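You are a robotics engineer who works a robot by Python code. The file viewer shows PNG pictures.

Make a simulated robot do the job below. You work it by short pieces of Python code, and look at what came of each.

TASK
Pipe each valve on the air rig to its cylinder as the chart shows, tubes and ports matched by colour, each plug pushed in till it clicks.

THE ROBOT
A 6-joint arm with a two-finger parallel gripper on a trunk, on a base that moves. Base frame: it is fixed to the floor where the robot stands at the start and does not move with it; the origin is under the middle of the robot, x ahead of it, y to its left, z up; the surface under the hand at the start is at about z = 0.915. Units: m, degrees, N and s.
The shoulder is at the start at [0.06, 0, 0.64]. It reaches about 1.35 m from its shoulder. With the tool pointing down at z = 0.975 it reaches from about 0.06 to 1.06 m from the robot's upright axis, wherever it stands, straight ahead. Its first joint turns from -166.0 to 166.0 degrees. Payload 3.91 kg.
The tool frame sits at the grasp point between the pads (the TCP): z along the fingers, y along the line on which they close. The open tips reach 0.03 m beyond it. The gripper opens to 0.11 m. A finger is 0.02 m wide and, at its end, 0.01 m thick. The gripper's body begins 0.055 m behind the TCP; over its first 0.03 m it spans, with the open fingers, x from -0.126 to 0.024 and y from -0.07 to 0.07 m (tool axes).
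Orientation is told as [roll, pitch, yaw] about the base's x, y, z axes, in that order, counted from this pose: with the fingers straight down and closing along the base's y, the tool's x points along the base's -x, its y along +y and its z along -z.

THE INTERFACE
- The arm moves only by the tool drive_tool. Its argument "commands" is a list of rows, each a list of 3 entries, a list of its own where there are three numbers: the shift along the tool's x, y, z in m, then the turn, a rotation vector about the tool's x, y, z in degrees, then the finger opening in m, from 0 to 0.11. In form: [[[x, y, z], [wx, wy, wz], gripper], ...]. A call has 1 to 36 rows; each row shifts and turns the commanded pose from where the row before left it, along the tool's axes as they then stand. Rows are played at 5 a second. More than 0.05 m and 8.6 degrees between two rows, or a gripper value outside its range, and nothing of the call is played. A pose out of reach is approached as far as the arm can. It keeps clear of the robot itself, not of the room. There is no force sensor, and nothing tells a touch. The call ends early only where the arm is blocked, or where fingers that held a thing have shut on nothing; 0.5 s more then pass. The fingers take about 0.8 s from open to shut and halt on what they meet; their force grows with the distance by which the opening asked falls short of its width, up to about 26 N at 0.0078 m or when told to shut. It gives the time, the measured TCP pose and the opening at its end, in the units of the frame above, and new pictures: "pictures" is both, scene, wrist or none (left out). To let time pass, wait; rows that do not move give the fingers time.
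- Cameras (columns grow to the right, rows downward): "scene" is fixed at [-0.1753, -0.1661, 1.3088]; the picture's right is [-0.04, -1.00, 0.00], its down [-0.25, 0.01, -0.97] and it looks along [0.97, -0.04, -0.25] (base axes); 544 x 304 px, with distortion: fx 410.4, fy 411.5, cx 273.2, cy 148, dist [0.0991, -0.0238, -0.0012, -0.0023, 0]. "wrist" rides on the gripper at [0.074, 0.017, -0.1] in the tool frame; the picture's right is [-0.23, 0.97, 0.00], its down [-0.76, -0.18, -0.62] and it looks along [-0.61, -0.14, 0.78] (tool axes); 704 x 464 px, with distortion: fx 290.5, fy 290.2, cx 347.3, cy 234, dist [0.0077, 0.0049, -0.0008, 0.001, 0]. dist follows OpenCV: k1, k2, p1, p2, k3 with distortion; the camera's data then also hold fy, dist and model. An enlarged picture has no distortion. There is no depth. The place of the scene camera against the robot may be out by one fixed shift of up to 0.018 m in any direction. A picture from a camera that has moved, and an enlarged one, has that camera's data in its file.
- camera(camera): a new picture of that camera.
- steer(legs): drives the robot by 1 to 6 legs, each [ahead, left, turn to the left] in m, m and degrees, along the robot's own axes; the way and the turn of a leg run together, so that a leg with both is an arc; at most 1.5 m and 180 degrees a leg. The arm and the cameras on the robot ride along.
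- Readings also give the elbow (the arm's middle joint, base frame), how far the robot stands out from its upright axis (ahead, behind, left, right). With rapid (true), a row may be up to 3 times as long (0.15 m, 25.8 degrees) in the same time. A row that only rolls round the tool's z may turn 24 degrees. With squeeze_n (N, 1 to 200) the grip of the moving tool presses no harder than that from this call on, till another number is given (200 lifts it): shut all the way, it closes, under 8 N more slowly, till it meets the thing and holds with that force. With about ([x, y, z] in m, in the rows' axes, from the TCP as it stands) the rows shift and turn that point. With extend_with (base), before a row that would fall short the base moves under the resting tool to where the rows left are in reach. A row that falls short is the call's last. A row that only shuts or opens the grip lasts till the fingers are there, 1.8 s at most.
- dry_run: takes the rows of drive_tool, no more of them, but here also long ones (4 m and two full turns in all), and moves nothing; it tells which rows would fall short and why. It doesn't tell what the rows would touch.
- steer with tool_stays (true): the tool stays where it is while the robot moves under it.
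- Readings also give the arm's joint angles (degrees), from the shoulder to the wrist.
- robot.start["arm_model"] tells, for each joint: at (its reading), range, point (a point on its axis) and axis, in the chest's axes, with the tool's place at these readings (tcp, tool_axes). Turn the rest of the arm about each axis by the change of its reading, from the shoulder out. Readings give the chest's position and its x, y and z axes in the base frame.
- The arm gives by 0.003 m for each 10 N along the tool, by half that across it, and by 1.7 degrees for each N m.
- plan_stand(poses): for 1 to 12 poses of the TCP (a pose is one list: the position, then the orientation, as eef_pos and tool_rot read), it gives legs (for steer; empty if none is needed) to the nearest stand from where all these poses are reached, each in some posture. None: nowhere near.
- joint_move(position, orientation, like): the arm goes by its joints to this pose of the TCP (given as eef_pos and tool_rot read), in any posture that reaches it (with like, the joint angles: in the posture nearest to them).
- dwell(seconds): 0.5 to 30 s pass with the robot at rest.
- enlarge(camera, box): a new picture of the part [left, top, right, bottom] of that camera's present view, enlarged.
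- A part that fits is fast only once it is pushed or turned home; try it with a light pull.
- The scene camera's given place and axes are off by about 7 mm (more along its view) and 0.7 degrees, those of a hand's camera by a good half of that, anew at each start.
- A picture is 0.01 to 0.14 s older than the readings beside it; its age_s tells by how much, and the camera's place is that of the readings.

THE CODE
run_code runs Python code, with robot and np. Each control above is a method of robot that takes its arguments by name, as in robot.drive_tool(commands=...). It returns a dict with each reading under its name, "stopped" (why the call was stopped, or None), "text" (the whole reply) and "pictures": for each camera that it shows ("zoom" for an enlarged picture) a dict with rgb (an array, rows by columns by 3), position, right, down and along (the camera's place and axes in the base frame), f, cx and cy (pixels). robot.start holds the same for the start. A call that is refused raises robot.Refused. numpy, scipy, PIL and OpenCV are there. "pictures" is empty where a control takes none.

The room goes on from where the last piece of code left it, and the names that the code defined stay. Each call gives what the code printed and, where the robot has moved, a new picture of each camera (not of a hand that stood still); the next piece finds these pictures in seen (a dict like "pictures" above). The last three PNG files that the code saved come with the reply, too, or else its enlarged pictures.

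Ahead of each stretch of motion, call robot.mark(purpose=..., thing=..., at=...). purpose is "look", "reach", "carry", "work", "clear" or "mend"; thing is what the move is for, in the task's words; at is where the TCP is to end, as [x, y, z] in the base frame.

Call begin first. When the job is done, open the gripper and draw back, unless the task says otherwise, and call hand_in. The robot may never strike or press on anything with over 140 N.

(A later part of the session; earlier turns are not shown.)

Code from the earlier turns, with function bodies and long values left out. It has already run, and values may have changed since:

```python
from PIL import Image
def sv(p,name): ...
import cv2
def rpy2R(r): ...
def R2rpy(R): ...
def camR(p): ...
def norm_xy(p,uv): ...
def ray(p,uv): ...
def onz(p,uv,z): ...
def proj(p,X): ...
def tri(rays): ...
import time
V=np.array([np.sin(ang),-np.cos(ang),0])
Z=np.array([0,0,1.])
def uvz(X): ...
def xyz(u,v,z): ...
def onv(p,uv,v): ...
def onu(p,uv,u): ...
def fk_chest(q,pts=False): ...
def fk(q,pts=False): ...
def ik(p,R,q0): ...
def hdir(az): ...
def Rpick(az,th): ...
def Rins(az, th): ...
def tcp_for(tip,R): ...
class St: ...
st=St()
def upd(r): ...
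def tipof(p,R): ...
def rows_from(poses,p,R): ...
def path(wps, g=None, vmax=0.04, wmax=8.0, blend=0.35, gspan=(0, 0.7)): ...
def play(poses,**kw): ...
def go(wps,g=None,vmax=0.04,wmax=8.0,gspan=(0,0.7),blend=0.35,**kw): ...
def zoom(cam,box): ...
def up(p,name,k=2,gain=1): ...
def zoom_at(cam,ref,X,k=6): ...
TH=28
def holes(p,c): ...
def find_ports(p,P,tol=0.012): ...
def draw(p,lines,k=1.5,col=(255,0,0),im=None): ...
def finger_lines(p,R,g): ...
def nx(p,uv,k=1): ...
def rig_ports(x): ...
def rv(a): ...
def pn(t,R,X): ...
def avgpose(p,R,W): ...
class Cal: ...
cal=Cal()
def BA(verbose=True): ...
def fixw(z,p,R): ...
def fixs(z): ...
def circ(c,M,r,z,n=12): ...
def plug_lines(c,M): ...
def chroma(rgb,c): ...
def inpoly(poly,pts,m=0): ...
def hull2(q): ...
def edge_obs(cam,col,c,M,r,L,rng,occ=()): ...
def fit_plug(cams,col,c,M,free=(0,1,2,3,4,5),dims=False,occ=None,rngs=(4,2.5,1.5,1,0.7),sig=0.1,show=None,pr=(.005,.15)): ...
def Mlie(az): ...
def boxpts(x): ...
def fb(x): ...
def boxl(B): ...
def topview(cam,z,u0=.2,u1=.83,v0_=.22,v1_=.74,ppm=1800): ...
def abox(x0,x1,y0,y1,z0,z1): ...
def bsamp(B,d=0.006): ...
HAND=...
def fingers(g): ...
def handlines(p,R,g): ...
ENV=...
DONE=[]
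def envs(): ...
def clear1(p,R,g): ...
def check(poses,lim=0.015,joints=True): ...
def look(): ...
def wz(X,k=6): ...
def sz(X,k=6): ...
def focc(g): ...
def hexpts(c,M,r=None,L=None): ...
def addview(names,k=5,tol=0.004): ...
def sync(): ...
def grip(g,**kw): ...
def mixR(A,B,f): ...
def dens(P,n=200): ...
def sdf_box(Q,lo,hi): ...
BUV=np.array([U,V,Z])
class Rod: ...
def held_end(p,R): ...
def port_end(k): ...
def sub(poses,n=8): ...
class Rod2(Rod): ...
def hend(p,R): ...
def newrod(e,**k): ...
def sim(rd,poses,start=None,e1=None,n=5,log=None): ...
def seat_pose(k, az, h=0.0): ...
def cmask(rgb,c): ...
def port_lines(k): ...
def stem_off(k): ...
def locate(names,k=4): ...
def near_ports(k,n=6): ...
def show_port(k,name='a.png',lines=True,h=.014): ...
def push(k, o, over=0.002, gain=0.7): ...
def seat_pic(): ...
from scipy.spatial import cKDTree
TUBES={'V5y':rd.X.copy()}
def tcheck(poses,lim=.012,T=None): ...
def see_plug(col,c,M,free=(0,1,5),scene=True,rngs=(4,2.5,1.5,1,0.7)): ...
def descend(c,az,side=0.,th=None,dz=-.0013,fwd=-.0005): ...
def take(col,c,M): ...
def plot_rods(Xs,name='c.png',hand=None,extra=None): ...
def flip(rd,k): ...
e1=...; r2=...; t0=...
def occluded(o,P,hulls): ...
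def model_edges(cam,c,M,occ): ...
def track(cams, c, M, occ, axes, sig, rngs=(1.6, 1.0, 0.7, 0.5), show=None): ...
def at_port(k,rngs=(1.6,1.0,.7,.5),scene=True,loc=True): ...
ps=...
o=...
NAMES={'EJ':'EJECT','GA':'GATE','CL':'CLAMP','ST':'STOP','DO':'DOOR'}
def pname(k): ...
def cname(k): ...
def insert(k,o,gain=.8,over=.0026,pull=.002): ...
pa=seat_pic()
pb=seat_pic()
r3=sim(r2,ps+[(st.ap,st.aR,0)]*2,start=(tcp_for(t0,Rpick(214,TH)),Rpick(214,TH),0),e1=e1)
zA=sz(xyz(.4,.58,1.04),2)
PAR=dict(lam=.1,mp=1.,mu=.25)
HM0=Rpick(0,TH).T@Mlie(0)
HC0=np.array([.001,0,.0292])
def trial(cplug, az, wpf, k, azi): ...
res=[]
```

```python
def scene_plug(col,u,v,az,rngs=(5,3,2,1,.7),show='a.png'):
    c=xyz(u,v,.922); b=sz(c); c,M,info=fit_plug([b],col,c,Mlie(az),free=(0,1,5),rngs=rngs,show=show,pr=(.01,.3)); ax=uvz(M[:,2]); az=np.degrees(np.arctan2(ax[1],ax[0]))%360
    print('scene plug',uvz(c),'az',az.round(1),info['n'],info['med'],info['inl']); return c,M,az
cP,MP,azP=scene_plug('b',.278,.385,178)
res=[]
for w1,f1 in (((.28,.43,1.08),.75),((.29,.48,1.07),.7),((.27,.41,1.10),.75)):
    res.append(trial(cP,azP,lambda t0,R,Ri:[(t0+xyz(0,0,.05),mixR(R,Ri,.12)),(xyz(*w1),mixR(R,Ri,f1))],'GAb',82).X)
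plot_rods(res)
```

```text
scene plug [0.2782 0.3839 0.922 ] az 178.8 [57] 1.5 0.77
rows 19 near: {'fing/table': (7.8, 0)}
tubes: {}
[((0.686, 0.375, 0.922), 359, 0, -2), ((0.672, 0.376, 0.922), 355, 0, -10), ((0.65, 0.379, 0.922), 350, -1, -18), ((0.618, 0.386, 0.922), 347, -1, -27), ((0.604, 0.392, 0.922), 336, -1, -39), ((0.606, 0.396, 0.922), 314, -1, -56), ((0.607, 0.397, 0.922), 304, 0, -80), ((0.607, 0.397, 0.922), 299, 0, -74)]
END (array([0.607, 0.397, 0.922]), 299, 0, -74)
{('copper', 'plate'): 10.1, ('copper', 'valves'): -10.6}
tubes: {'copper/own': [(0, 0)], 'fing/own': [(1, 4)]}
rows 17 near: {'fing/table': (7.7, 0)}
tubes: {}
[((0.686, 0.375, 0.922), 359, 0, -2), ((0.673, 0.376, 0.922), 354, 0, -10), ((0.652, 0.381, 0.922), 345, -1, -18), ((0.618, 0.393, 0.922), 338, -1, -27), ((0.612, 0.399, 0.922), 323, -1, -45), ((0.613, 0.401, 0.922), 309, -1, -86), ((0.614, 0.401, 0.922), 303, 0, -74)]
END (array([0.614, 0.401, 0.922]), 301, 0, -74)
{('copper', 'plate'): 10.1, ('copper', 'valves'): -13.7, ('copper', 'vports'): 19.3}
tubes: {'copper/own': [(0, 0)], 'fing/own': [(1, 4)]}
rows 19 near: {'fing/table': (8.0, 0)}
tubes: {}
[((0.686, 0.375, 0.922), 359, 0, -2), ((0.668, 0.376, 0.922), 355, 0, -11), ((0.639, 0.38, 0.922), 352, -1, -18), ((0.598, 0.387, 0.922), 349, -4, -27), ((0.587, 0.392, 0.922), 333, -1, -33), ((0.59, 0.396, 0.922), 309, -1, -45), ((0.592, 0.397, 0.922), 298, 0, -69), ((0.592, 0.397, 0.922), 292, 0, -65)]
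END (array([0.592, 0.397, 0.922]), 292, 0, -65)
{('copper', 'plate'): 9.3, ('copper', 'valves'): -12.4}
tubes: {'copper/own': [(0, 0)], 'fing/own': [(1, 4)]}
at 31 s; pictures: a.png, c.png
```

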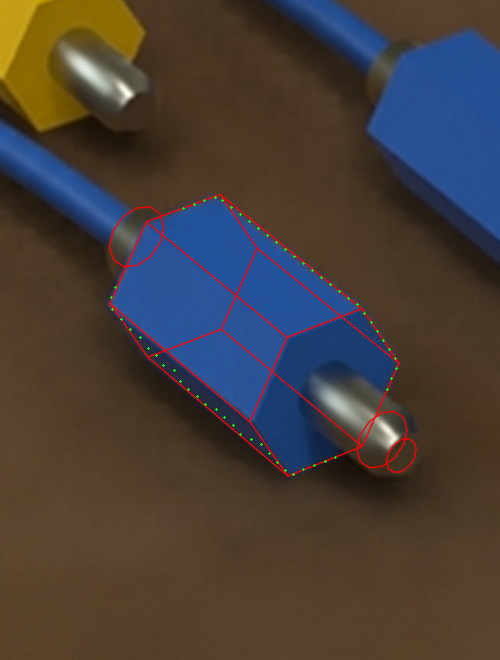

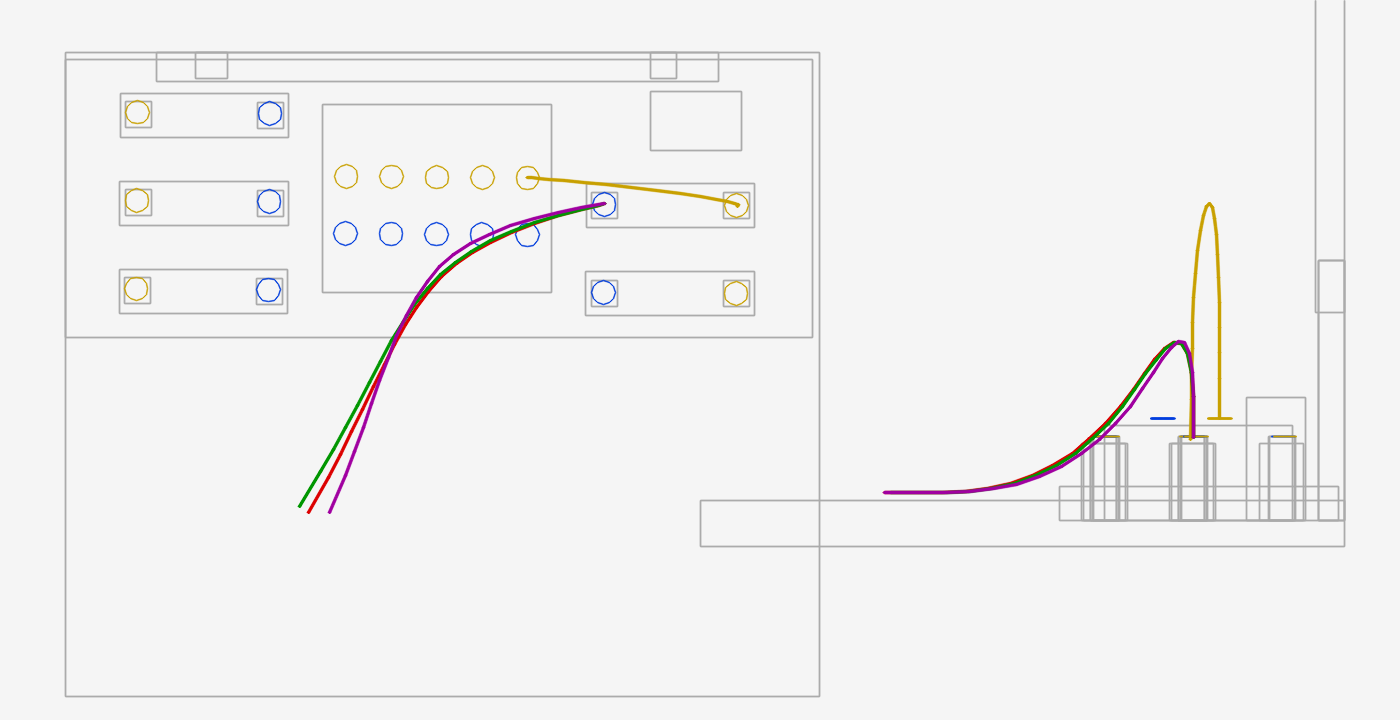

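```python
LANE={'Y1':((.339,.4936),(.742,.496)),'B1':((.289,.469),(.695,.473)),'B2':((.29,.4205),(.694,.424)),'Y3':((.338,.395),(.744,.399)),'B3':((.278,.384),(.684,.368)),
'Y4':((.341,.335),(.748,.343)),'B4':((.283,.322),(.693,.320)),'Y5':((.34,.298),(.744,.302)),'B5':((.277,.285),(.681,.278))}
CONN={'j':('GAb','V5b'),'a':('V4y','DOy'),'g':('EJy','V3y'),'b':('V4b','DOb'),'h':('EJb','V3b'),'c':('V1y','STy'),'d':('V1b','STb'),'e':('V2y','CLy'),'f':('V2b','CLb')}
def std_wp(t0,R,Ri,k,h=.05):
    e=xyz(*cal.P[k])+Z*.057; m=t0*.45+e*.55; m[2]=max(1.025,e[2])
    return [(t0+Z*h,mixR(R,Ri,.10)),(m,mixR(R,Ri,.7))]
def quick(tube,end,k,azi,par=PAR,wpf=None):
    sv_=(st.cp,st.cR,st.g,st.hc,st.hM); R=Rpick(0 if end else 180,TH); t0=xyz(*LANE[tube][end],.9207)
    st.cp,st.cR,st.g,st.hc,st.hM=tcp_for(t0,R),R,.0145,HC0,HM0
    try:
        Ri=seat_pose(k,azi)[1]; ps=path((wpf or std_wp)(t0,R,Ri,k)+[seat_pose(k,azi,.04),seat_pose(k,azi,.0)])
        rd=newrod(hend(st.cp,R),**par); rd.X[2:,1]+=np.linspace(0,1,len(rd.X)-2)*(LANE[tube][1-end][1]-LANE[tube][end][1])
        rd=sim(rd,ps,n=4)
    finally: st.cp,st.cR,st.g,st.hc,st.hM=sv_
    c,a,pt,tw=rd.plug(); Rn=Rpick(a,TH); Q=uvz(tcp_for(xyz(*c)-Z*.0013,Rn)+HAND['copper']@Rn.T)
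    cl=min(sdf_box(Q,np.array(ENV[e][0::2]),np.array(ENV[e][1::2]))[0].min() for e in ('valves','EJ','CL'))
    return rd,'%s %s->%s: (%.3f,%.3f) az %d moved %d clr %d'%(tube,'NF'[end],k,c[0],c[1],a,1000*np.linalg.norm(c[:2]-LANE[tube][1-end]),cl*1000)
tt=time.time(); QR={}
def scan(cs):
  for cn in cs:
    for end in (0,1):
        k=CONN[cn][end]
        for tb in LANE:
            if tb[0].lower()==k[-1]: QR[(tb,end,k)],s_=quick(tb,end,k,100 if end else 82); print(cn,s_)
scan('jagb'); print(time.time()-tt)
```

```text
j B1 N->GAb: (0.683,0.479) az 331 moved 13 clr -29
j B2 N->GAb: (0.669,0.439) az 322 moved 29 clr -24
j B3 N->GAb: (0.641,0.398) az 313 moved 52 clr 0
j B4 N->GAb: (0.620,0.373) az 308 moved 90 clr 19
j B5 N->GAb: (0.598,0.353) az 303 moved 111 clr 35
j B1 F->V5b: (0.283,0.462) az 202 moved 9 clr 22
j B2 F->V5b: (0.276,0.411) az 247 moved 16 clr -16
j B3 F->V5b: (0.265,0.379) az 256 moved 13 clr 2
j B4 F->V5b: (0.278,0.320) az 248 moved 5 clr 68
j B5 F->V5b: (0.281,0.306) az 247 moved 21 clr 83
a Y1 N->V4y: (0.745,0.496) az 346 moved 3 clr -8
a Y3 N->V4y: (0.724,0.419) az 311 moved 28 clr -15
a Y4 N->V4y: (0.699,0.389) az 305 moved 67 clr -11
a Y5 N->V4y: (0.678,0.372) az 300 moved 96 clr 0
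a Y1 F->DOy: (0.452,0.509) az 194 moved 114 clr 2
a Y3 F->DOy: (0.481,0.468) az 213 moved 160 clr 1
a Y4 F->DOy: (0.506,0.446) az 229 moved 198 clr -4
a Y5 F->DOy: (0.520,0.435) az 235 moved 226 clr -7
g Y1 N->EJy: (0.625,0.510) az 352 moved 117 clr -29
g Y3 N->EJy: (0.607,0.436) az 335 moved 141 clr -3
g Y4 N->EJy: (0.590,0.398) az 328 moved 167 clr 21
g Y5 N->EJy: (0.577,0.373) az 323 moved 181 clr 37
g Y1 F->V3y: (0.327,0.483) az 199 moved 16 clr 15
g Y3 F->V3y: (0.330,0.394) az 248 moved 8 clr -5
g Y4 F->V3y: (0.347,0.353) az 247 moved 18 clr 37
g Y5 F->V3y: (0.361,0.344) az 249 moved 50 clr 47
b B1 N->V4b: (0.701,0.467) az 336 moved 8 clr -24
b B2 N->V4b: (0.703,0.424) az 302 moved 9 clr -16
b B3 N->V4b: (0.689,0.371) az 298 moved 5 clr 0
b B4 N->V4b: (0.683,0.335) az 301 moved 18 clr 36
b B5 N->V4b: (0.660,0.316) az 296 moved 43 clr 53
b B1 F->DOb: (0.362,0.493) az 200 moved 76 clr 3
b B2 F->DOb: (0.378,0.467) az 214 moved 99 clr -3
b B3 F->DOb: (0.392,0.452) az 222 moved 132 clr -5
b B4 F->DOb: (0.423,0.429) az 235 moved 176 clr -5
b B5 F->DOb: (0.434,0.417) az 234 moved 205 clr 7
54.526983976364136
at 31 s; pictures: none, as the robot has not moved
```

```python
scan('hcdef')
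```

```text
h B1 N->EJb: (0.691,0.476) az 335 moved 5 clr -27
h B2 N->EJb: (0.687,0.429) az 329 moved 8 clr -7
h B3 N->EJb: (0.668,0.378) az 322 moved 18 clr 31
h B4 N->EJb: (0.652,0.344) az 316 moved 47 clr 56
h B5 N->EJb: (0.631,0.316) az 310 moved 62 clr 78
h B1 F->V3b: (0.284,0.465) az 201 moved 6 clr 21
h B2 F->V3b: (0.283,0.423) az 237 moved 7 clr -16
h B3 F->V3b: (0.275,0.387) az 231 moved 4 clr 25
h B4 F->V3b: (0.301,0.343) az 237 moved 27 clr 59
h B5 F->V3b: (0.313,0.331) az 239 moved 58 clr 68
c Y1 N->V1y: (0.756,0.488) az 10 moved 16 clr 13
c Y3 N->V1y: (0.755,0.395) az 286 moved 11 clr -16
c Y4 N->V1y: (0.748,0.352) az 293 moved 8 clr 16
c Y5 N->V1y: (0.730,0.341) az 289 moved 41 clr 27
c Y1 F->STy: (0.421,0.509) az 195 moved 83 clr 0
c Y3 F->STy: (0.454,0.444) az 217 moved 125 clr 12
c Y4 F->STy: (0.478,0.410) az 224 moved 156 clr 32
c Y5 F->STy: (0.493,0.393) az 228 moved 180 clr 39
d B1 N->V1b: (0.707,0.458) az 332 moved 19 clr -15
d B2 N->V1b: (0.708,0.413) az 311 moved 17 clr -14
d B3 N->V1b: (0.700,0.361) az 265 moved 17 clr 18
d B4 N->V1b: (0.702,0.312) az 278 moved 12 clr 61
d B5 N->V1b: (0.691,0.282) az 282 moved 10 clr 88
d B1 F->STb: (0.335,0.484) az 207 moved 48 clr -4
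d B2 F->STb: (0.352,0.448) az 216 moved 67 clr 10
d B3 F->STb: (0.365,0.425) az 221 moved 96 clr 22
d B4 F->STb: (0.394,0.389) az 229 moved 129 clr 44
d B5 F->STb: (0.407,0.376) az 232 moved 158 clr 52
e Y1 N->V2y: (0.748,0.491) az 350 moved 7 clr -8
e Y3 N->V2y: (0.750,0.399) az 298 moved 6 clr -15
e Y4 N->V2y: (0.736,0.366) az 297 moved 25 clr 3
e Y5 N->V2y: (0.716,0.352) az 293 moved 57 clr 16
e Y1 F->CLy: (0.410,0.505) az 194 moved 71 clr 6
e Y3 F->CLy: (0.431,0.424) az 208 moved 97 clr 52
e Y4 F->CLy: (0.452,0.381) az 216 moved 120 clr 77
e Y5 F->CLy: (0.465,0.359) az 220 moved 139 clr 86
f B1 N->V2b: (0.702,0.460) az 323 moved 14 clr -15
f B2 N->V2b: (0.706,0.417) az 310 moved 13 clr -14
f B3 N->V2b: (0.696,0.364) az 275 moved 12 clr 11
f B4 N->V2b: (0.699,0.316) az 287 moved 7 clr 53
f B5 N->V2b: (0.684,0.293) az 287 moved 15 clr 76
f B1 F->CLb: (0.320,0.476) az 200 moved 31 clr 19
f B2 F->CLb: (0.330,0.433) az 207 moved 41 clr 45
f B3 F->CLb: (0.339,0.405) az 212 moved 64 clr 61
f B4 F->CLb: (0.364,0.360) az 220 moved 89 clr 89
f B5 F->CLb: (0.377,0.340) az 224 moved 114 clr 102
at 31 s; pictures: none, as the robot has not moved
```

```python
PARS=[dict(lam=.1,mp=1.,mu=.25),dict(lam=.09,mp=.5,mu=.35),dict(lam=.108,mp=.5,mu=.35),dict(lam=.1,mp=.3,mu=.2)]
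res=[]
def wp_low(t0,R,Ri,k): return [(t0+xyz(-.01,0,.04),mixR(R,Ri,.10)),(xyz(.54,.50,1.01),mixR(R,Ri,.65))]
for wf in (std_wp,wp_low):
    for par in PARS:
        rd,s_=quick('B1',1,'V5b',100,par,wf); print(s_); res.append(rd.X)
plot_rods(res)
```

```text
B1 F->V5b: (0.283,0.462) az 202 moved 9 clr 22
B1 F->V5b: (0.284,0.459) az 200 moved 11 clr 29
B1 F->V5b: (0.279,0.460) az 200 moved 13 clr 27
B1 F->V5b: (0.231,0.413) az 253 moved 80 clr -16
B1 F->V5b: (0.260,0.460) az 197 moved 30 clr 29
B1 F->V5b: (0.266,0.456) az 197 moved 26 clr 34
B1 F->V5b: (0.233,0.440) az 236 moved 63 clr -16
B1 F->V5b: (0.216,0.445) az 250 moved 76 clr -16
at 31 s; pictures: c.png
```

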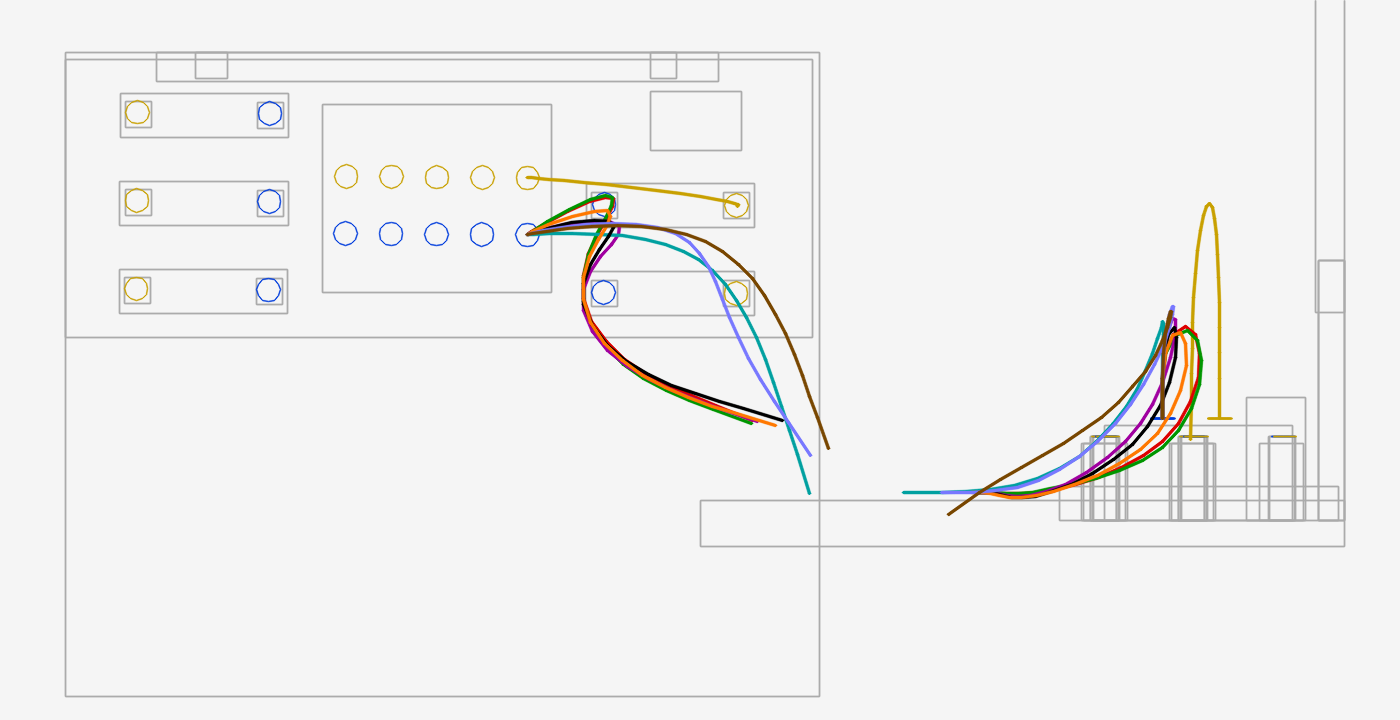

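```python
def lane_wp(du,z,dv=0.,yawf=.3):
    def f(t0,R,Ri,k):
        a=uvz(R[:,0]); az=np.degrees(np.arctan2(a[1],a[0])); Rn=Rins(az+180,TH); Rm=mixR(mixR(R,Rn,.7),Ri,yawf)
        m=t0-hdir(az)*du+V*dv; m[2]=z
        return [(t0+Z*.05-hdir(az)*du*.15,mixR(R,Rm,.15)),(m,Rm)]
    return f
res=[]
for du,z,dv in ((.02,1.13,.02),(.04,1.16,.03),(.04,1.19,.03),(.04,1.16,.06)):
    for par in PARS[:3:2]:
        rd,s_=quick('B4',0,'GAb',82,par,lane_wp(du,z,dv)); print(du,z,dv,s_); res.append(rd.X)
plot_rods(res)
cP,MP,azP=scene_plug('b',.283,.322,180)
```

```text
0.02 1.13 0.02 B4 N->GAb: (0.593,0.350) az 302 moved 104 clr 37
0.02 1.13 0.02 B4 N->GAb: (0.590,0.353) az 302 moved 108 clr 34
0.04 1.16 0.03 B4 N->GAb: (0.592,0.350) az 301 moved 105 clr 37
0.04 1.16 0.03 B4 N->GAb: (0.587,0.351) az 301 moved 110 clr 36
0.04 1.19 0.03 B4 N->GAb: (0.571,0.345) az 295 moved 124 clr 40
0.04 1.19 0.03 B4 N->GAb: (0.562,0.349) az 290 moved 134 clr 35
0.04 1.16 0.06 B4 N->GAb: (0.591,0.351) az 301 moved 106 clr 36
0.04 1.16 0.06 B4 N->GAb: (0.587,0.352) az 301 moved 110 clr 35
scene plug [0.2837 0.3213 0.922 ] az 180.3 [55] 1.33 0.84
at 31 s; pictures: c.png, a.png
```

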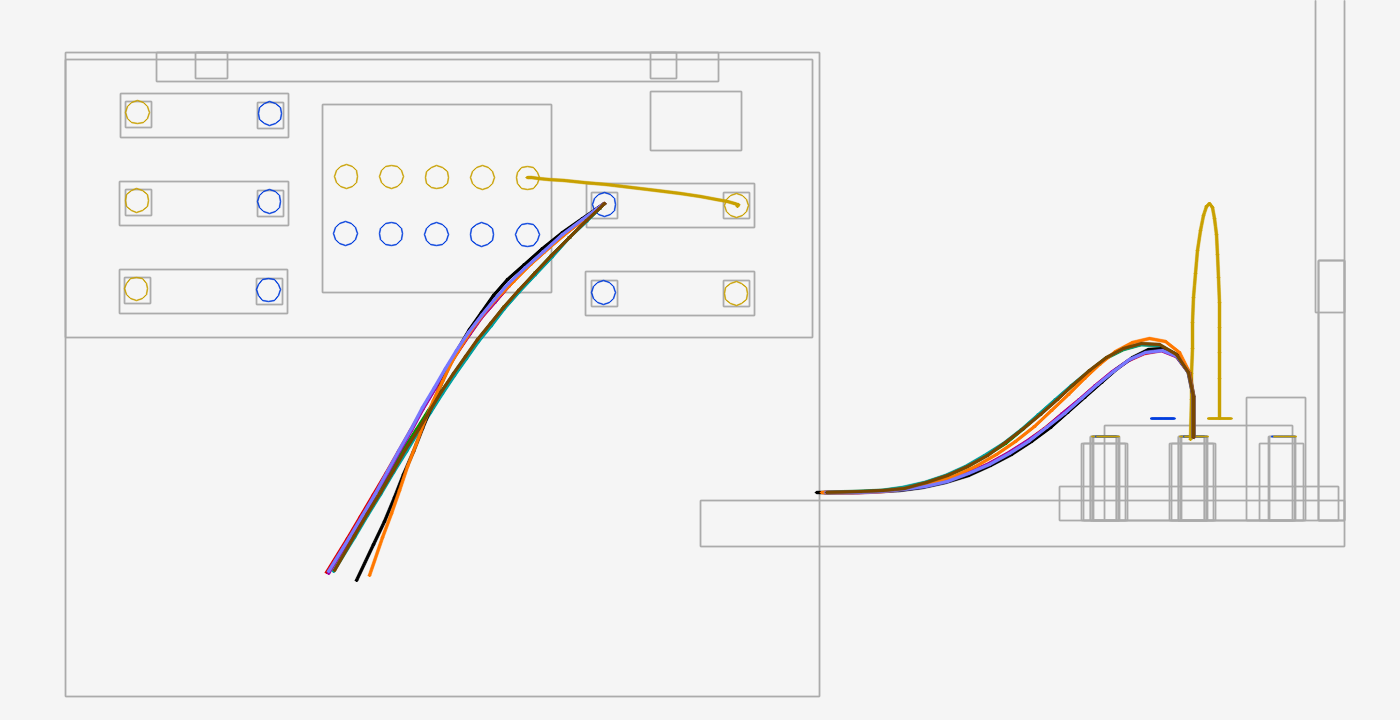

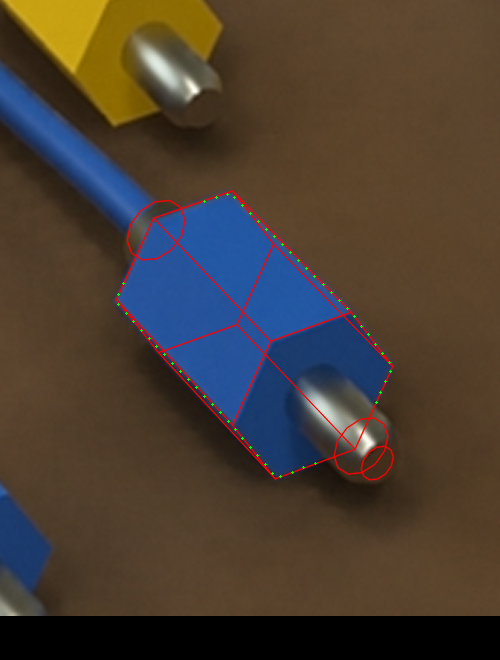

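```python
def leave_and_reach(k,c,az,mids,thing,back=.05,upz=.014,g=.024,th=None,run=True,hov=.022,fwd=0.,g0=.024):
    sync(); t0=tipof(st.cp,st.cR); Rp=Rpick(az,th or TH); tip=c.copy()+hdir(az)*fwd; tip[2]=c[2]-.0013; h=st.cR[:,2]*[1,1,0]; h/=np.linalg.norm(h)
    gg=st.g; st.g=g0
    ps=path([(t0-h*back+Z*upz,st.cR)]+[(xyz(*m[:3]),mixR(st.cR,Rp,m[3]) if np.isscalar(m[3]) else m[3]) for m in mids]+[(tip+Z*.055,mixR(st.cR,Rp,.95)),(tip+Z*hov,Rp)],g=g,gspan=(.3,.8))
    st.g=gg; ok=check(ps); tcheck(ps); print('at grip',{k_:round(float(v)*1000,1) for k_,v in clear1(tcp_for(tip-hdir(az)*fwd,Rp),Rp,g).items() if v<.02})
    if ok and run:
        robot.mark(purpose='clear',thing='plug in '+pname(k),at=st.cp.tolist()); grip(g0)
        robot.mark(purpose='reach',thing=thing,at=tcp_for(tip-hdir(az)*fwd,Rp).tolist()); r=play(ps); return not r['stopped']
    return False
if leave_and_reach('GAy',cP,180,[(.29,.48,1.01,.35)],'plug of a blue tube',back=.035):
    c,M,az=see_plug('b',cP,MP,scene=False); up(sz(xyz(.5,.55,1.02),1.7),'b.png')
```

```text
rows 17 near: {'fing/GA': (10.9, 0), 'fing/portGAy': (6.7, 0), 'fing/plugGAy': (3.1, 0)}
 q min [ 10. -21. 113. -64.  23. -40.] max [ 31. -13. 124. -15.  99.  74.] step [ 2.  2.  2. 12.  6. 16.]
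tubes: {}
at grip {('copper', 'table'): 18.6, ('fing', 'table'): 1.0}
t 31.9 tip [0.2837 0.6234 0.977 ] err mm [0.3 0.8 1.9] rot err [ 0.28 -0.17 -0.27] gap 0.0234 q [30.6, -13.3, 0.0, 122.8, -64.7, 23.5, 74.4]
t 35.8 tip [0.2846 0.3211 0.9442] err mm [ 0.9 -0.3  1.5] rot err [0.06 0.   0.26] gap 0.0234 q [9.7, -13.9, 0.0, 116.4, -18.0, 98.9, -39.4]
wrist [0.2843 0.3209 0.922 ] az 179.4 [56] 0.53 1.0
tip now [0.285  0.3211 0.944 ]
at 36 s; pictures: scene, wrist, a.png, b.png
```

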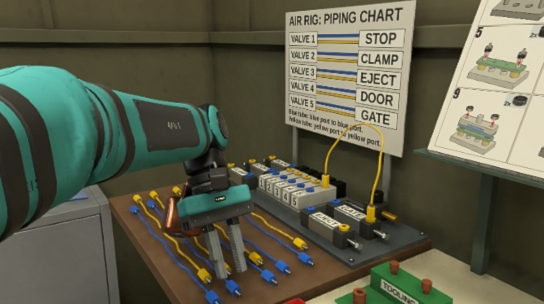

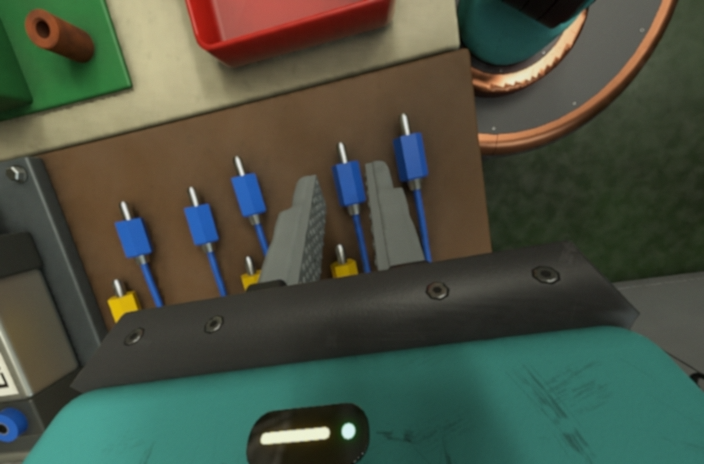

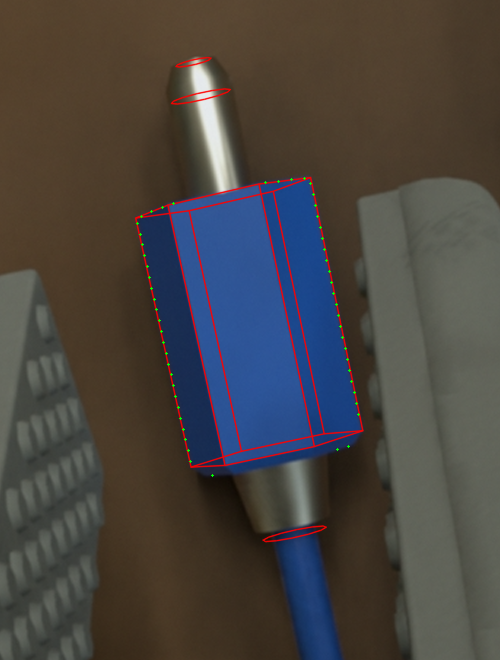

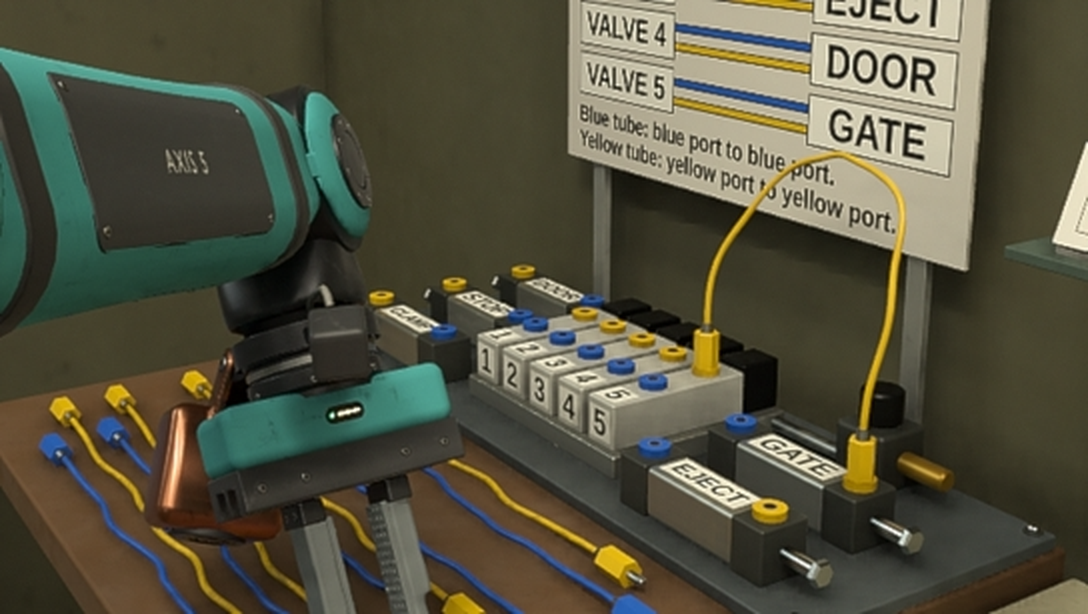

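```python
X=TUBES['GAy']; X[:,1]+=.035*np.clip((X[:,2]-1.0)/.145,0,1)**1.5
r=descend(c,az); ok=take('b',c,M)
def plan_first(k,azi,wpf,par=PAR,dv=0.):
    sync(); t0=tipof(st.cp,st.cR); Ri=seat_pose(k,azi)[1]
    ps=path(wpf(t0,st.cR,Ri,k)+[seat_pose(k,azi,.018)]); ps=[(p,R,0.) for p,R,g in ps]; pg=[(p,R,.0145) for p,R,g in ps]
    ok=check(pg,.01); tcheck(pg); log=[]
    rd=newrod(hend(st.cp,st.cR),**par); rd.X[2:,1]+=np.linspace(0,1,len(rd.X)-2)*(dv-(rd.X[-1,1]-rd.X[0,1]))
    rd=sim(rd,ps+[(tcp_for(*seat_pose(k,azi)),Ri,0)]*2,log=log,n=4)
    print([tuple(l[2][0].tolist())+l[2][1:3] for l in log[2::3]]); c_,a,_,_=rd.plug(); print('END',rd.plug())
    Rn=Rpick(a,TH); print({k_:round(float(v)*1000,1) for k_,v in clear1(tcp_for(xyz(*c_)-Z*.0013,Rn),Rn,.024).items() if v<.03 and k_[1]!='table'})
    own(log)
    return ps,rd,ok
def own(log):
    w={}
    for i,(X,(p,R),_) in enumerate(log):
        t=cKDTree(dens(X[3:-1],120))
        for hn,pts in HAND.items():
            d=t.query(uvz(p+pts@R.T),distance_upper_bound=.01)[0].min()
            if d<.008: w.setdefault(hn,[]).append(i)
    print('own tube near',w)
def front(k,azi,back,h): t,R=seat_pose(k,azi,h); return t-hdir(azi)*back,R
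if ok:
    wf=lambda t0,R,Ri,k: lane_wp(.03,1.20,.05,.45)(t0,R,Ri,k)+[front(k,84,.025,.05)]
    ps,rd,ok=plan_first('GAb',84,wf)
```

```text
rows 3 near: {'fing/table': (1.0, 2)}
t 36.8 tip [0.2845 0.3221 0.9224] err mm [-0.3  1.2  1.7] rot err [ 0.33 -0.   -0.05] gap 0.0234 q [9.6, -13.5, 0.0, 118.5, -18.2, 96.5, -39.5]
plug in tool [ 0.5203  0.6949 30.6272] axis [0.8825 0.0042 0.4704] [58] 1.0 tip [0.2842 0.3219 0.9223]
t 37.3 tip [0.2844 0.3221 0.9224] err mm [-0.4  1.2  1.7] rot err [ 0.07  0.2  -0.14] gap 0.0146 q [9.6, -13.5, 0.0, 118.5, -18.2, 96.5, -39.5]
rows 20 near: {}
 q min [ 10. -29. 106. -66.  32. -40.] max [ 28.  -8. 118.  12.  96.  79.] step [ 2.  4.  2. 13.  7. 17.]
tubes: {}
[(0.685, 0.322, 0.922, 358, 0), (0.648, 0.326, 0.922, 354, -1), (0.586, 0.336, 0.927, 349, -25), (0.542, 0.348, 0.929, 334, -38), (0.545, 0.355, 0.922, 299, -4), (0.547, 0.356, 0.922, 287, -1), (0.547, 0.356, 0.922, 284, 0)]
END (array([0.547, 0.356, 0.922]), 283, 0, -102)
{('copper', 'plate'): 15.2}
own tube near {}
at 37 s; pictures: scene, wrist, a.png
```

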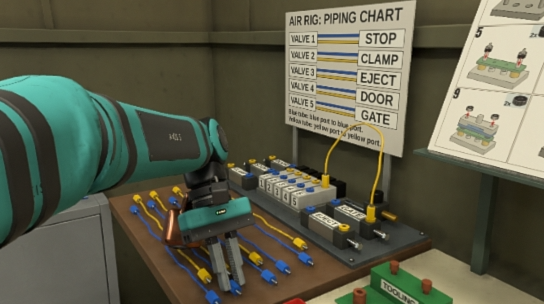

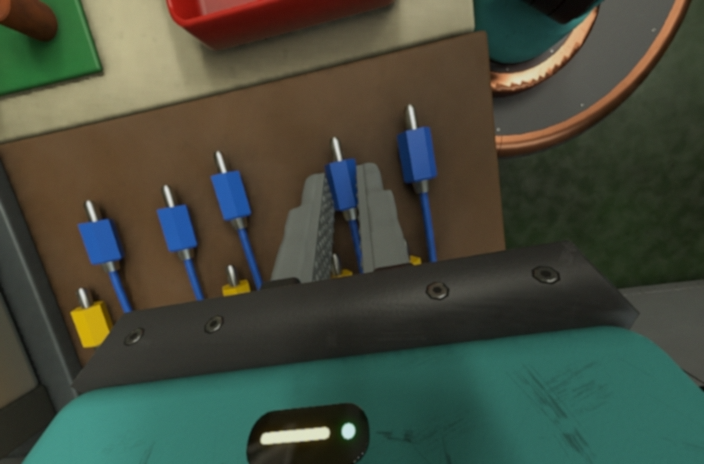

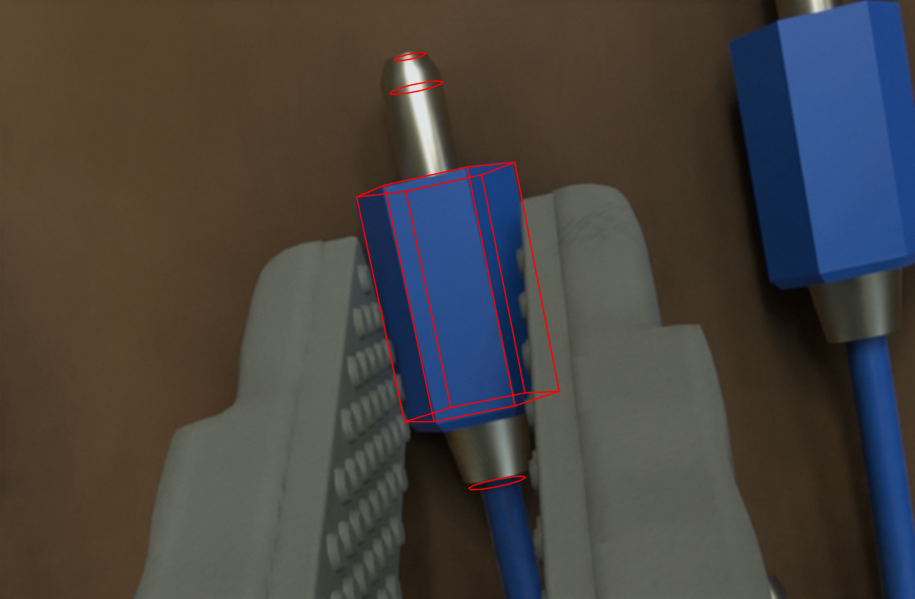

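```python
for z,dv,du in ((1.18,-.01,.02),(1.21,-.01,.02),(1.24,0,.04)):
    wf=lambda t0,R,Ri,k: lane_wp(du,z,dv,.35)(t0,R,Ri,k)+[(xyz(.365,.52,1.06),Ri)]
    ps,rd,ok=plan_first('GAb',84,wf)
```

```text
rows 21 near: {}
 q min [ 10. -33. 108. -66.  32. -40.] max [ 27.  -8. 118.  16.  96.  79.] step [ 3.  4.  2. 14.  7. 18.]
tubes: {}
[(0.682, 0.322, 0.922, 359, 0), (0.642, 0.323, 0.922, 359, -1), (0.578, 0.324, 0.927, 359, -26), (0.56, 0.328, 0.926, 339, -23), (0.562, 0.334, 0.922, 309, -2), (0.564, 0.335, 0.922, 296, -1), (0.565, 0.336, 0.922, 294, -1), (0.564, 0.336, 0.922, 293, 0)]
END (array([0.564, 0.336, 0.922]), 293, 0, -118)
{('copper', 'plate'): 27.0}
own tube near {}
rows 21 near: {}
 q min [ 10. -33. 105. -66.  32. -40.] max [ 27.  -8. 118.  16.  96.  79.] step [ 3.  4.  3. 14.  8. 18.]
tubes: {}
[(0.681, 0.322, 0.922, 359, 0), (0.633, 0.323, 0.922, 359, -2), (0.553, 0.324, 0.929, 359, -36), (0.528, 0.33, 0.928, 332, -33), (0.532, 0.336, 0.922, 298, -3), (0.534, 0.337, 0.922, 285, -1), (0.534, 0.337, 0.922, 282, 0), (0.534, 0.337, 0.922, 281, 0)]
END (array([0.534, 0.337, 0.922]), 281, 0, -121)
{('copper', 'plate'): 27.4}
own tube near {}
rows 21 near: {}
 q min [ 10. -30. 101. -66.  32. -40.] max [ 25.  -8. 118.  14.  96.  79.] step [ 2.  3.  3. 13.  8. 18.]
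tubes: {}
[(0.685, 0.322, 0.922, 359, 0), (0.636, 0.324, 0.923, 358, -6), (0.54, 0.327, 0.93, 357, -47), (0.506, 0.335, 0.93, 319, -47), (0.509, 0.341, 0.923, 287, -6), (0.511, 0.342, 0.922, 276, -1), (0.511, 0.342, 0.922, 274, 0), (0.511, 0.342, 0.922, 272, 0)]
END (array([0.511, 0.342, 0.922]), 272, 0, -126)
{('copper', 'plate'): 22.3}
own tube near {}
at 37 s; pictures: none, as the robot has not moved
```

```python
wf=lambda t0,R,Ri,k: lane_wp(.025,1.185,-.005,.45)(t0,R,Ri,k)+[(xyz(.365,.52,1.06),Ri)]
ps,rd,ok=plan_first('GAb',86,wf)
def carry(k,ps):
    robot.mark(purpose='carry',thing='%s tube plug to %s'%(cname(k),pname(k)),at=(ps[-1][0]-Z*.018).tolist())
    r=play(ps); up(sz(xyz(.5,.47,.99),1.7),'b.png')
    return None if r['stopped'] else at_port(k)
if ok: o=carry('GAb',ps)
```

```text
rows 21 near: {}
 q min [ 10. -34. 109. -67.  34. -40.] max [ 21.  -8. 118.   6.  96.  81.] step [ 2.  4.  2. 12.  6. 16.]
tubes: {}
[(0.684, 0.322, 0.922, 359, 0), (0.651, 0.323, 0.922, 358, -1), (0.595, 0.325, 0.926, 358, -21), (0.556, 0.329, 0.928, 346, -33), (0.558, 0.336, 0.922, 309, -4), (0.561, 0.338, 0.922, 294, -1), (0.561, 0.338, 0.922, 292, -1), (0.561, 0.339, 0.922, 291, 0)]
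END (array([0.561, 0.339, 0.922]), 291, 0, -120)
{('copper', 'plate'): 25.4}
own tube near {}
t 42.0 tip [0.3858 0.624  0.9948] err mm [ 0.3  1.1 -0.3] rot err [ 0.3  -0.36  0.  ] gap 0.0146 q [19.9, -7.9, 0.0, 116.1, -67.1, 34.1, 81.5]
located by ['GAb'] shift [-0.03 -0.02 -0.11] [ 0.  0. -0.] max res 0.0
in-hand change mm [ 0.18 -1.16 -0.02] deg [ 1.5 -0.6 -0.7] [118, 69] 0.97
stem tip off [-0.26 -0.49  6.24] axis [-0.014 -0.02  -1.   ]
at 43 s; pictures: scene, wrist, b.png, a.png
```

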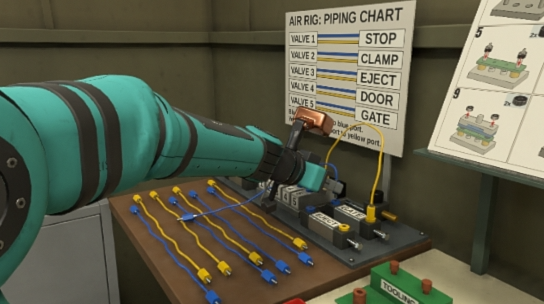

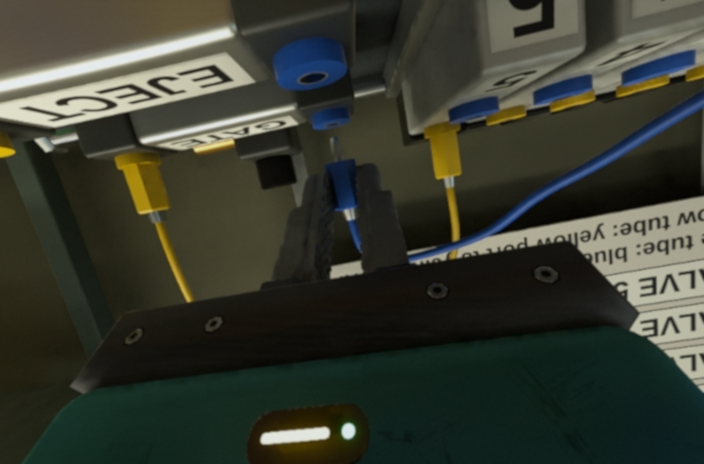

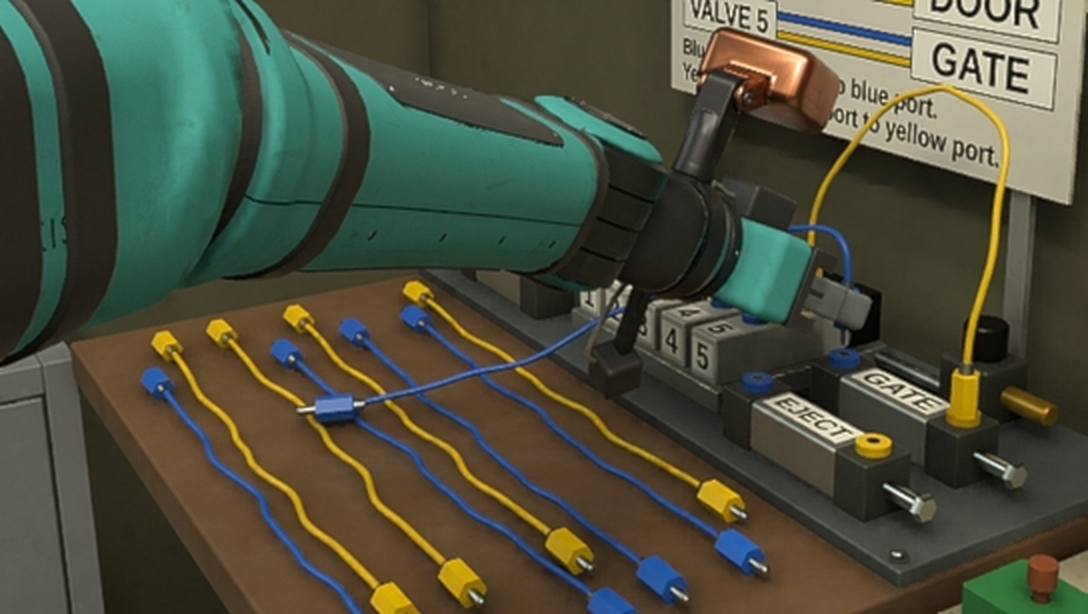

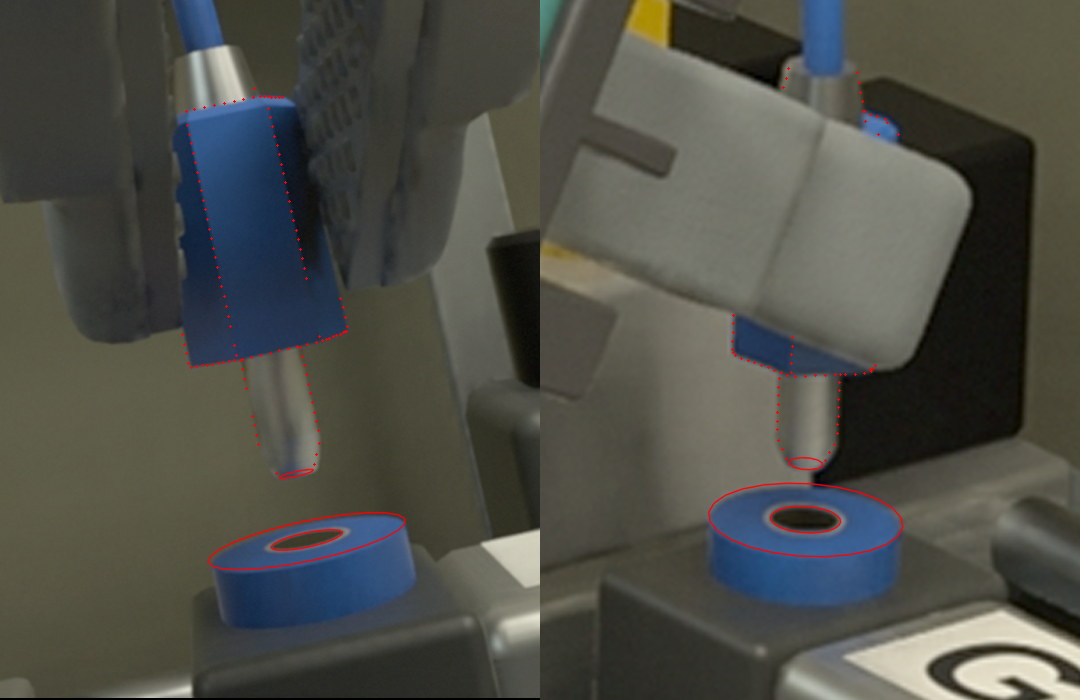

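```python
def insert(k,o,gain=.8,over=.0042,pull=.0018):
    sync(); d=-xyz(o[0],o[1],0)/1000*gain; z0=o[2]/1000
    ax=st.cR@st.hM[:,2]; w=np.cross(ax,-Z); R=rv(w*(.7 if np.linalg.norm(w)>.02 else 0))@st.cR; tl=st.hc+st.hM[:,2]*.024
    base=st.cp+st.cR@tl-R@tl+d-Z*z0
    robot.mark(purpose='work',thing='push the %s plug into %s till it clicks'%(cname(k),pname(k)),at=(base-Z*.012).tolist())
    play([(base+Z*z,R,0.) for z in (.0025,0,-.004) if z<z0-.0005]); look(); o=stem_off(k)
    if o[2]>-2.2 or st.last['stopped']: print('DID NOT ENTER'); show_port(k); return False
    play([(base+Z*z,R,0.) for z in (-.009,-.0135,-.012-over)]); look(); o1=stem_off(k); pa=seat_pic(); st.base=base
    if o1[2]>-11.2 or st.last['stopped']: print('NOT HOME'); show_port(k); return False
    robot.mark(purpose='work',thing='light pull on the plug in '+pname(k),at=(base+Z*(-.012+pull)).tolist())
    play([(base+Z*(-.012+pull),R,0.)]); look(); o2=stem_off(k); pb=seat_pic()
    zs=sz(xyz(*cal.P[k])+Z*.01)['rgb'][38:269,172:372]; zs=cv2.resize(zs,(400,461),interpolation=cv2.INTER_CUBIC)
    Image.fromarray(np.hstack([pa[:,100:620],pb[:,100:620],zs])).save('a.png')
    return True
ok=insert('GAb',o)
zC=sz(xyz(.57,.36,.925),6); up(zC,'c.png')
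```

```text
t 43.6 tip [0.3851 0.6234 0.9865] err mm [-0.3 -0.7  1.5] rot err [-0.33 -0.05  0.22] gap 0.0146 q [20.0, -7.8, 0.0, 117.3, -70.4, 33.0, 85.5]
stem tip off [-0.49 -0.05 -2.44] axis [ 0.003 -0.005 -1.   ]
t 44.5 tip [0.3863 0.624  0.9769] err mm [ 0.8 -0.1  4.1] rot err [-0.34 -0.45  0.25] gap 0.0146 q [19.9, -7.6, 0.0, 118.4, -73.5, 32.6, 88.9]
stem tip off [  1.21  -0.03 -11.85] axis [ 0.003  0.004 -1.   ]
t 44.9 tip [0.3864 0.6242 0.977 ] err mm [ 0.9  0.1 -1.8] rot err [-0.22  0.15  0.18] gap 0.0146 q [19.9, -7.6, 0.0, 118.1, -71.7, 32.8, 87.1]
stem tip off [  0.92  -0.63 -12.14] axis [-0.    -0.009 -1.   ]
at 45 s; pictures: scene, wrist, a.png, c.png
```

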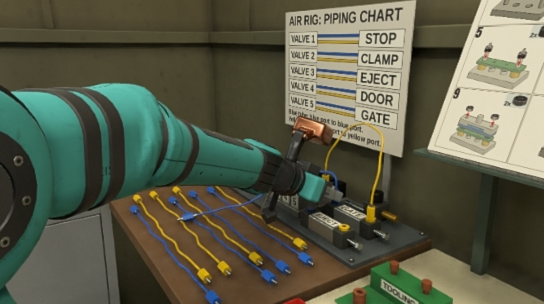

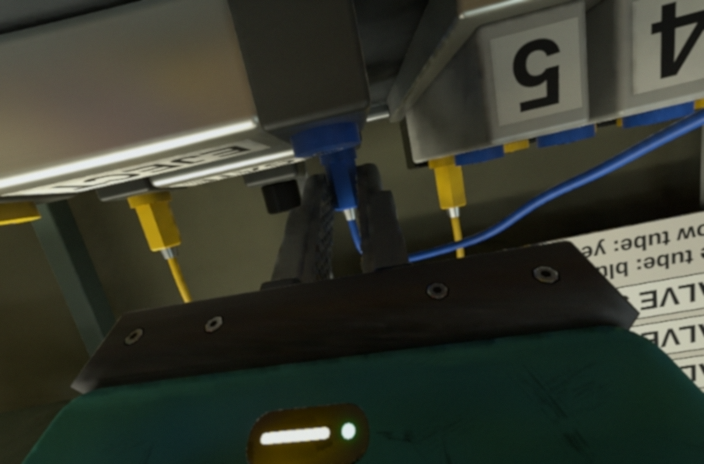

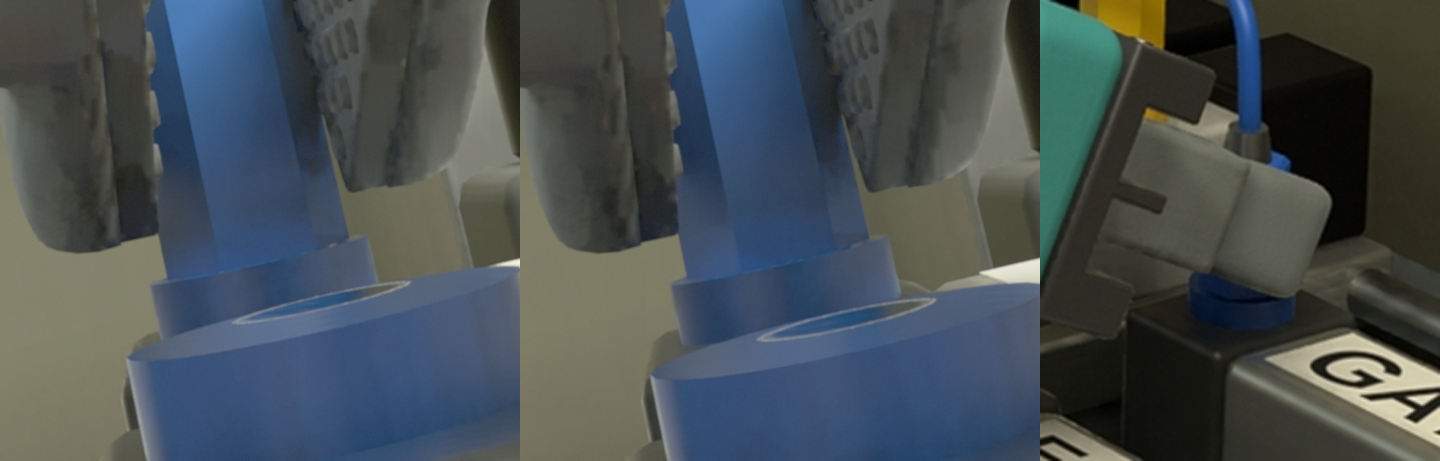

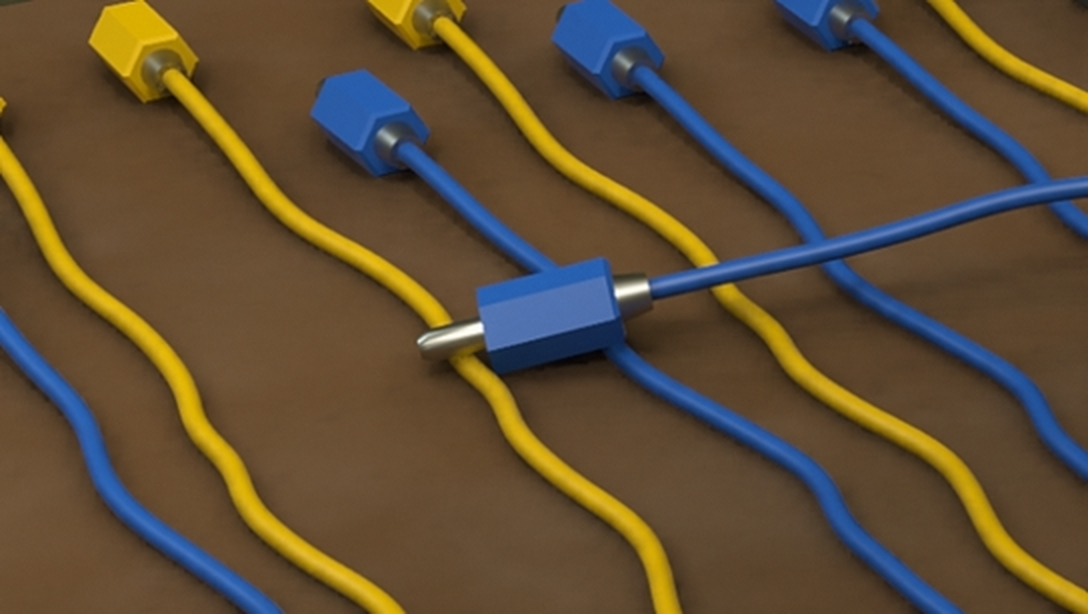

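```python
DONE.append('GAb'); TUBES['cur']=rd.X.copy()
c0=onz(zC,(275,157),.922); print(uvz(c0), uvz(onz(zC,(211,173),.922)),uvz(onz(zC,(325,144),.922)))
cP,MP,azP=scene_plug('b',*uvz(c0)[:2],295,show=None)
axes=MP.copy(); c_,M_,x,n,inl=track([zC],cP,MP,[],axes,[.003,.0001,.003,.15,.2,.3],show=('a.png',[],0)); print(uvz(c_),uvz(M_.T),n,inl)
Image.fromarray(topview(zC,.917,.48,.66,.28,.44,5000)).save('b.png')
```

```text
[0.5719 0.362  0.922 ] [0.5717 0.3375 0.922 ] [0.5724 0.3819 0.922 ]
scene plug [0.5714 0.3621 0.922 ] az 269.5 [50] 0.72 0.82
[0.5716 0.3617 0.922 ] [[-0.9639 -0.2654 -0.0184]
 [ 0.0182 -0.1347  0.9907]
 [ 0.2655 -0.9547 -0.1347]] [200] 0.94
at 45 s; pictures: a.png, b.png
```

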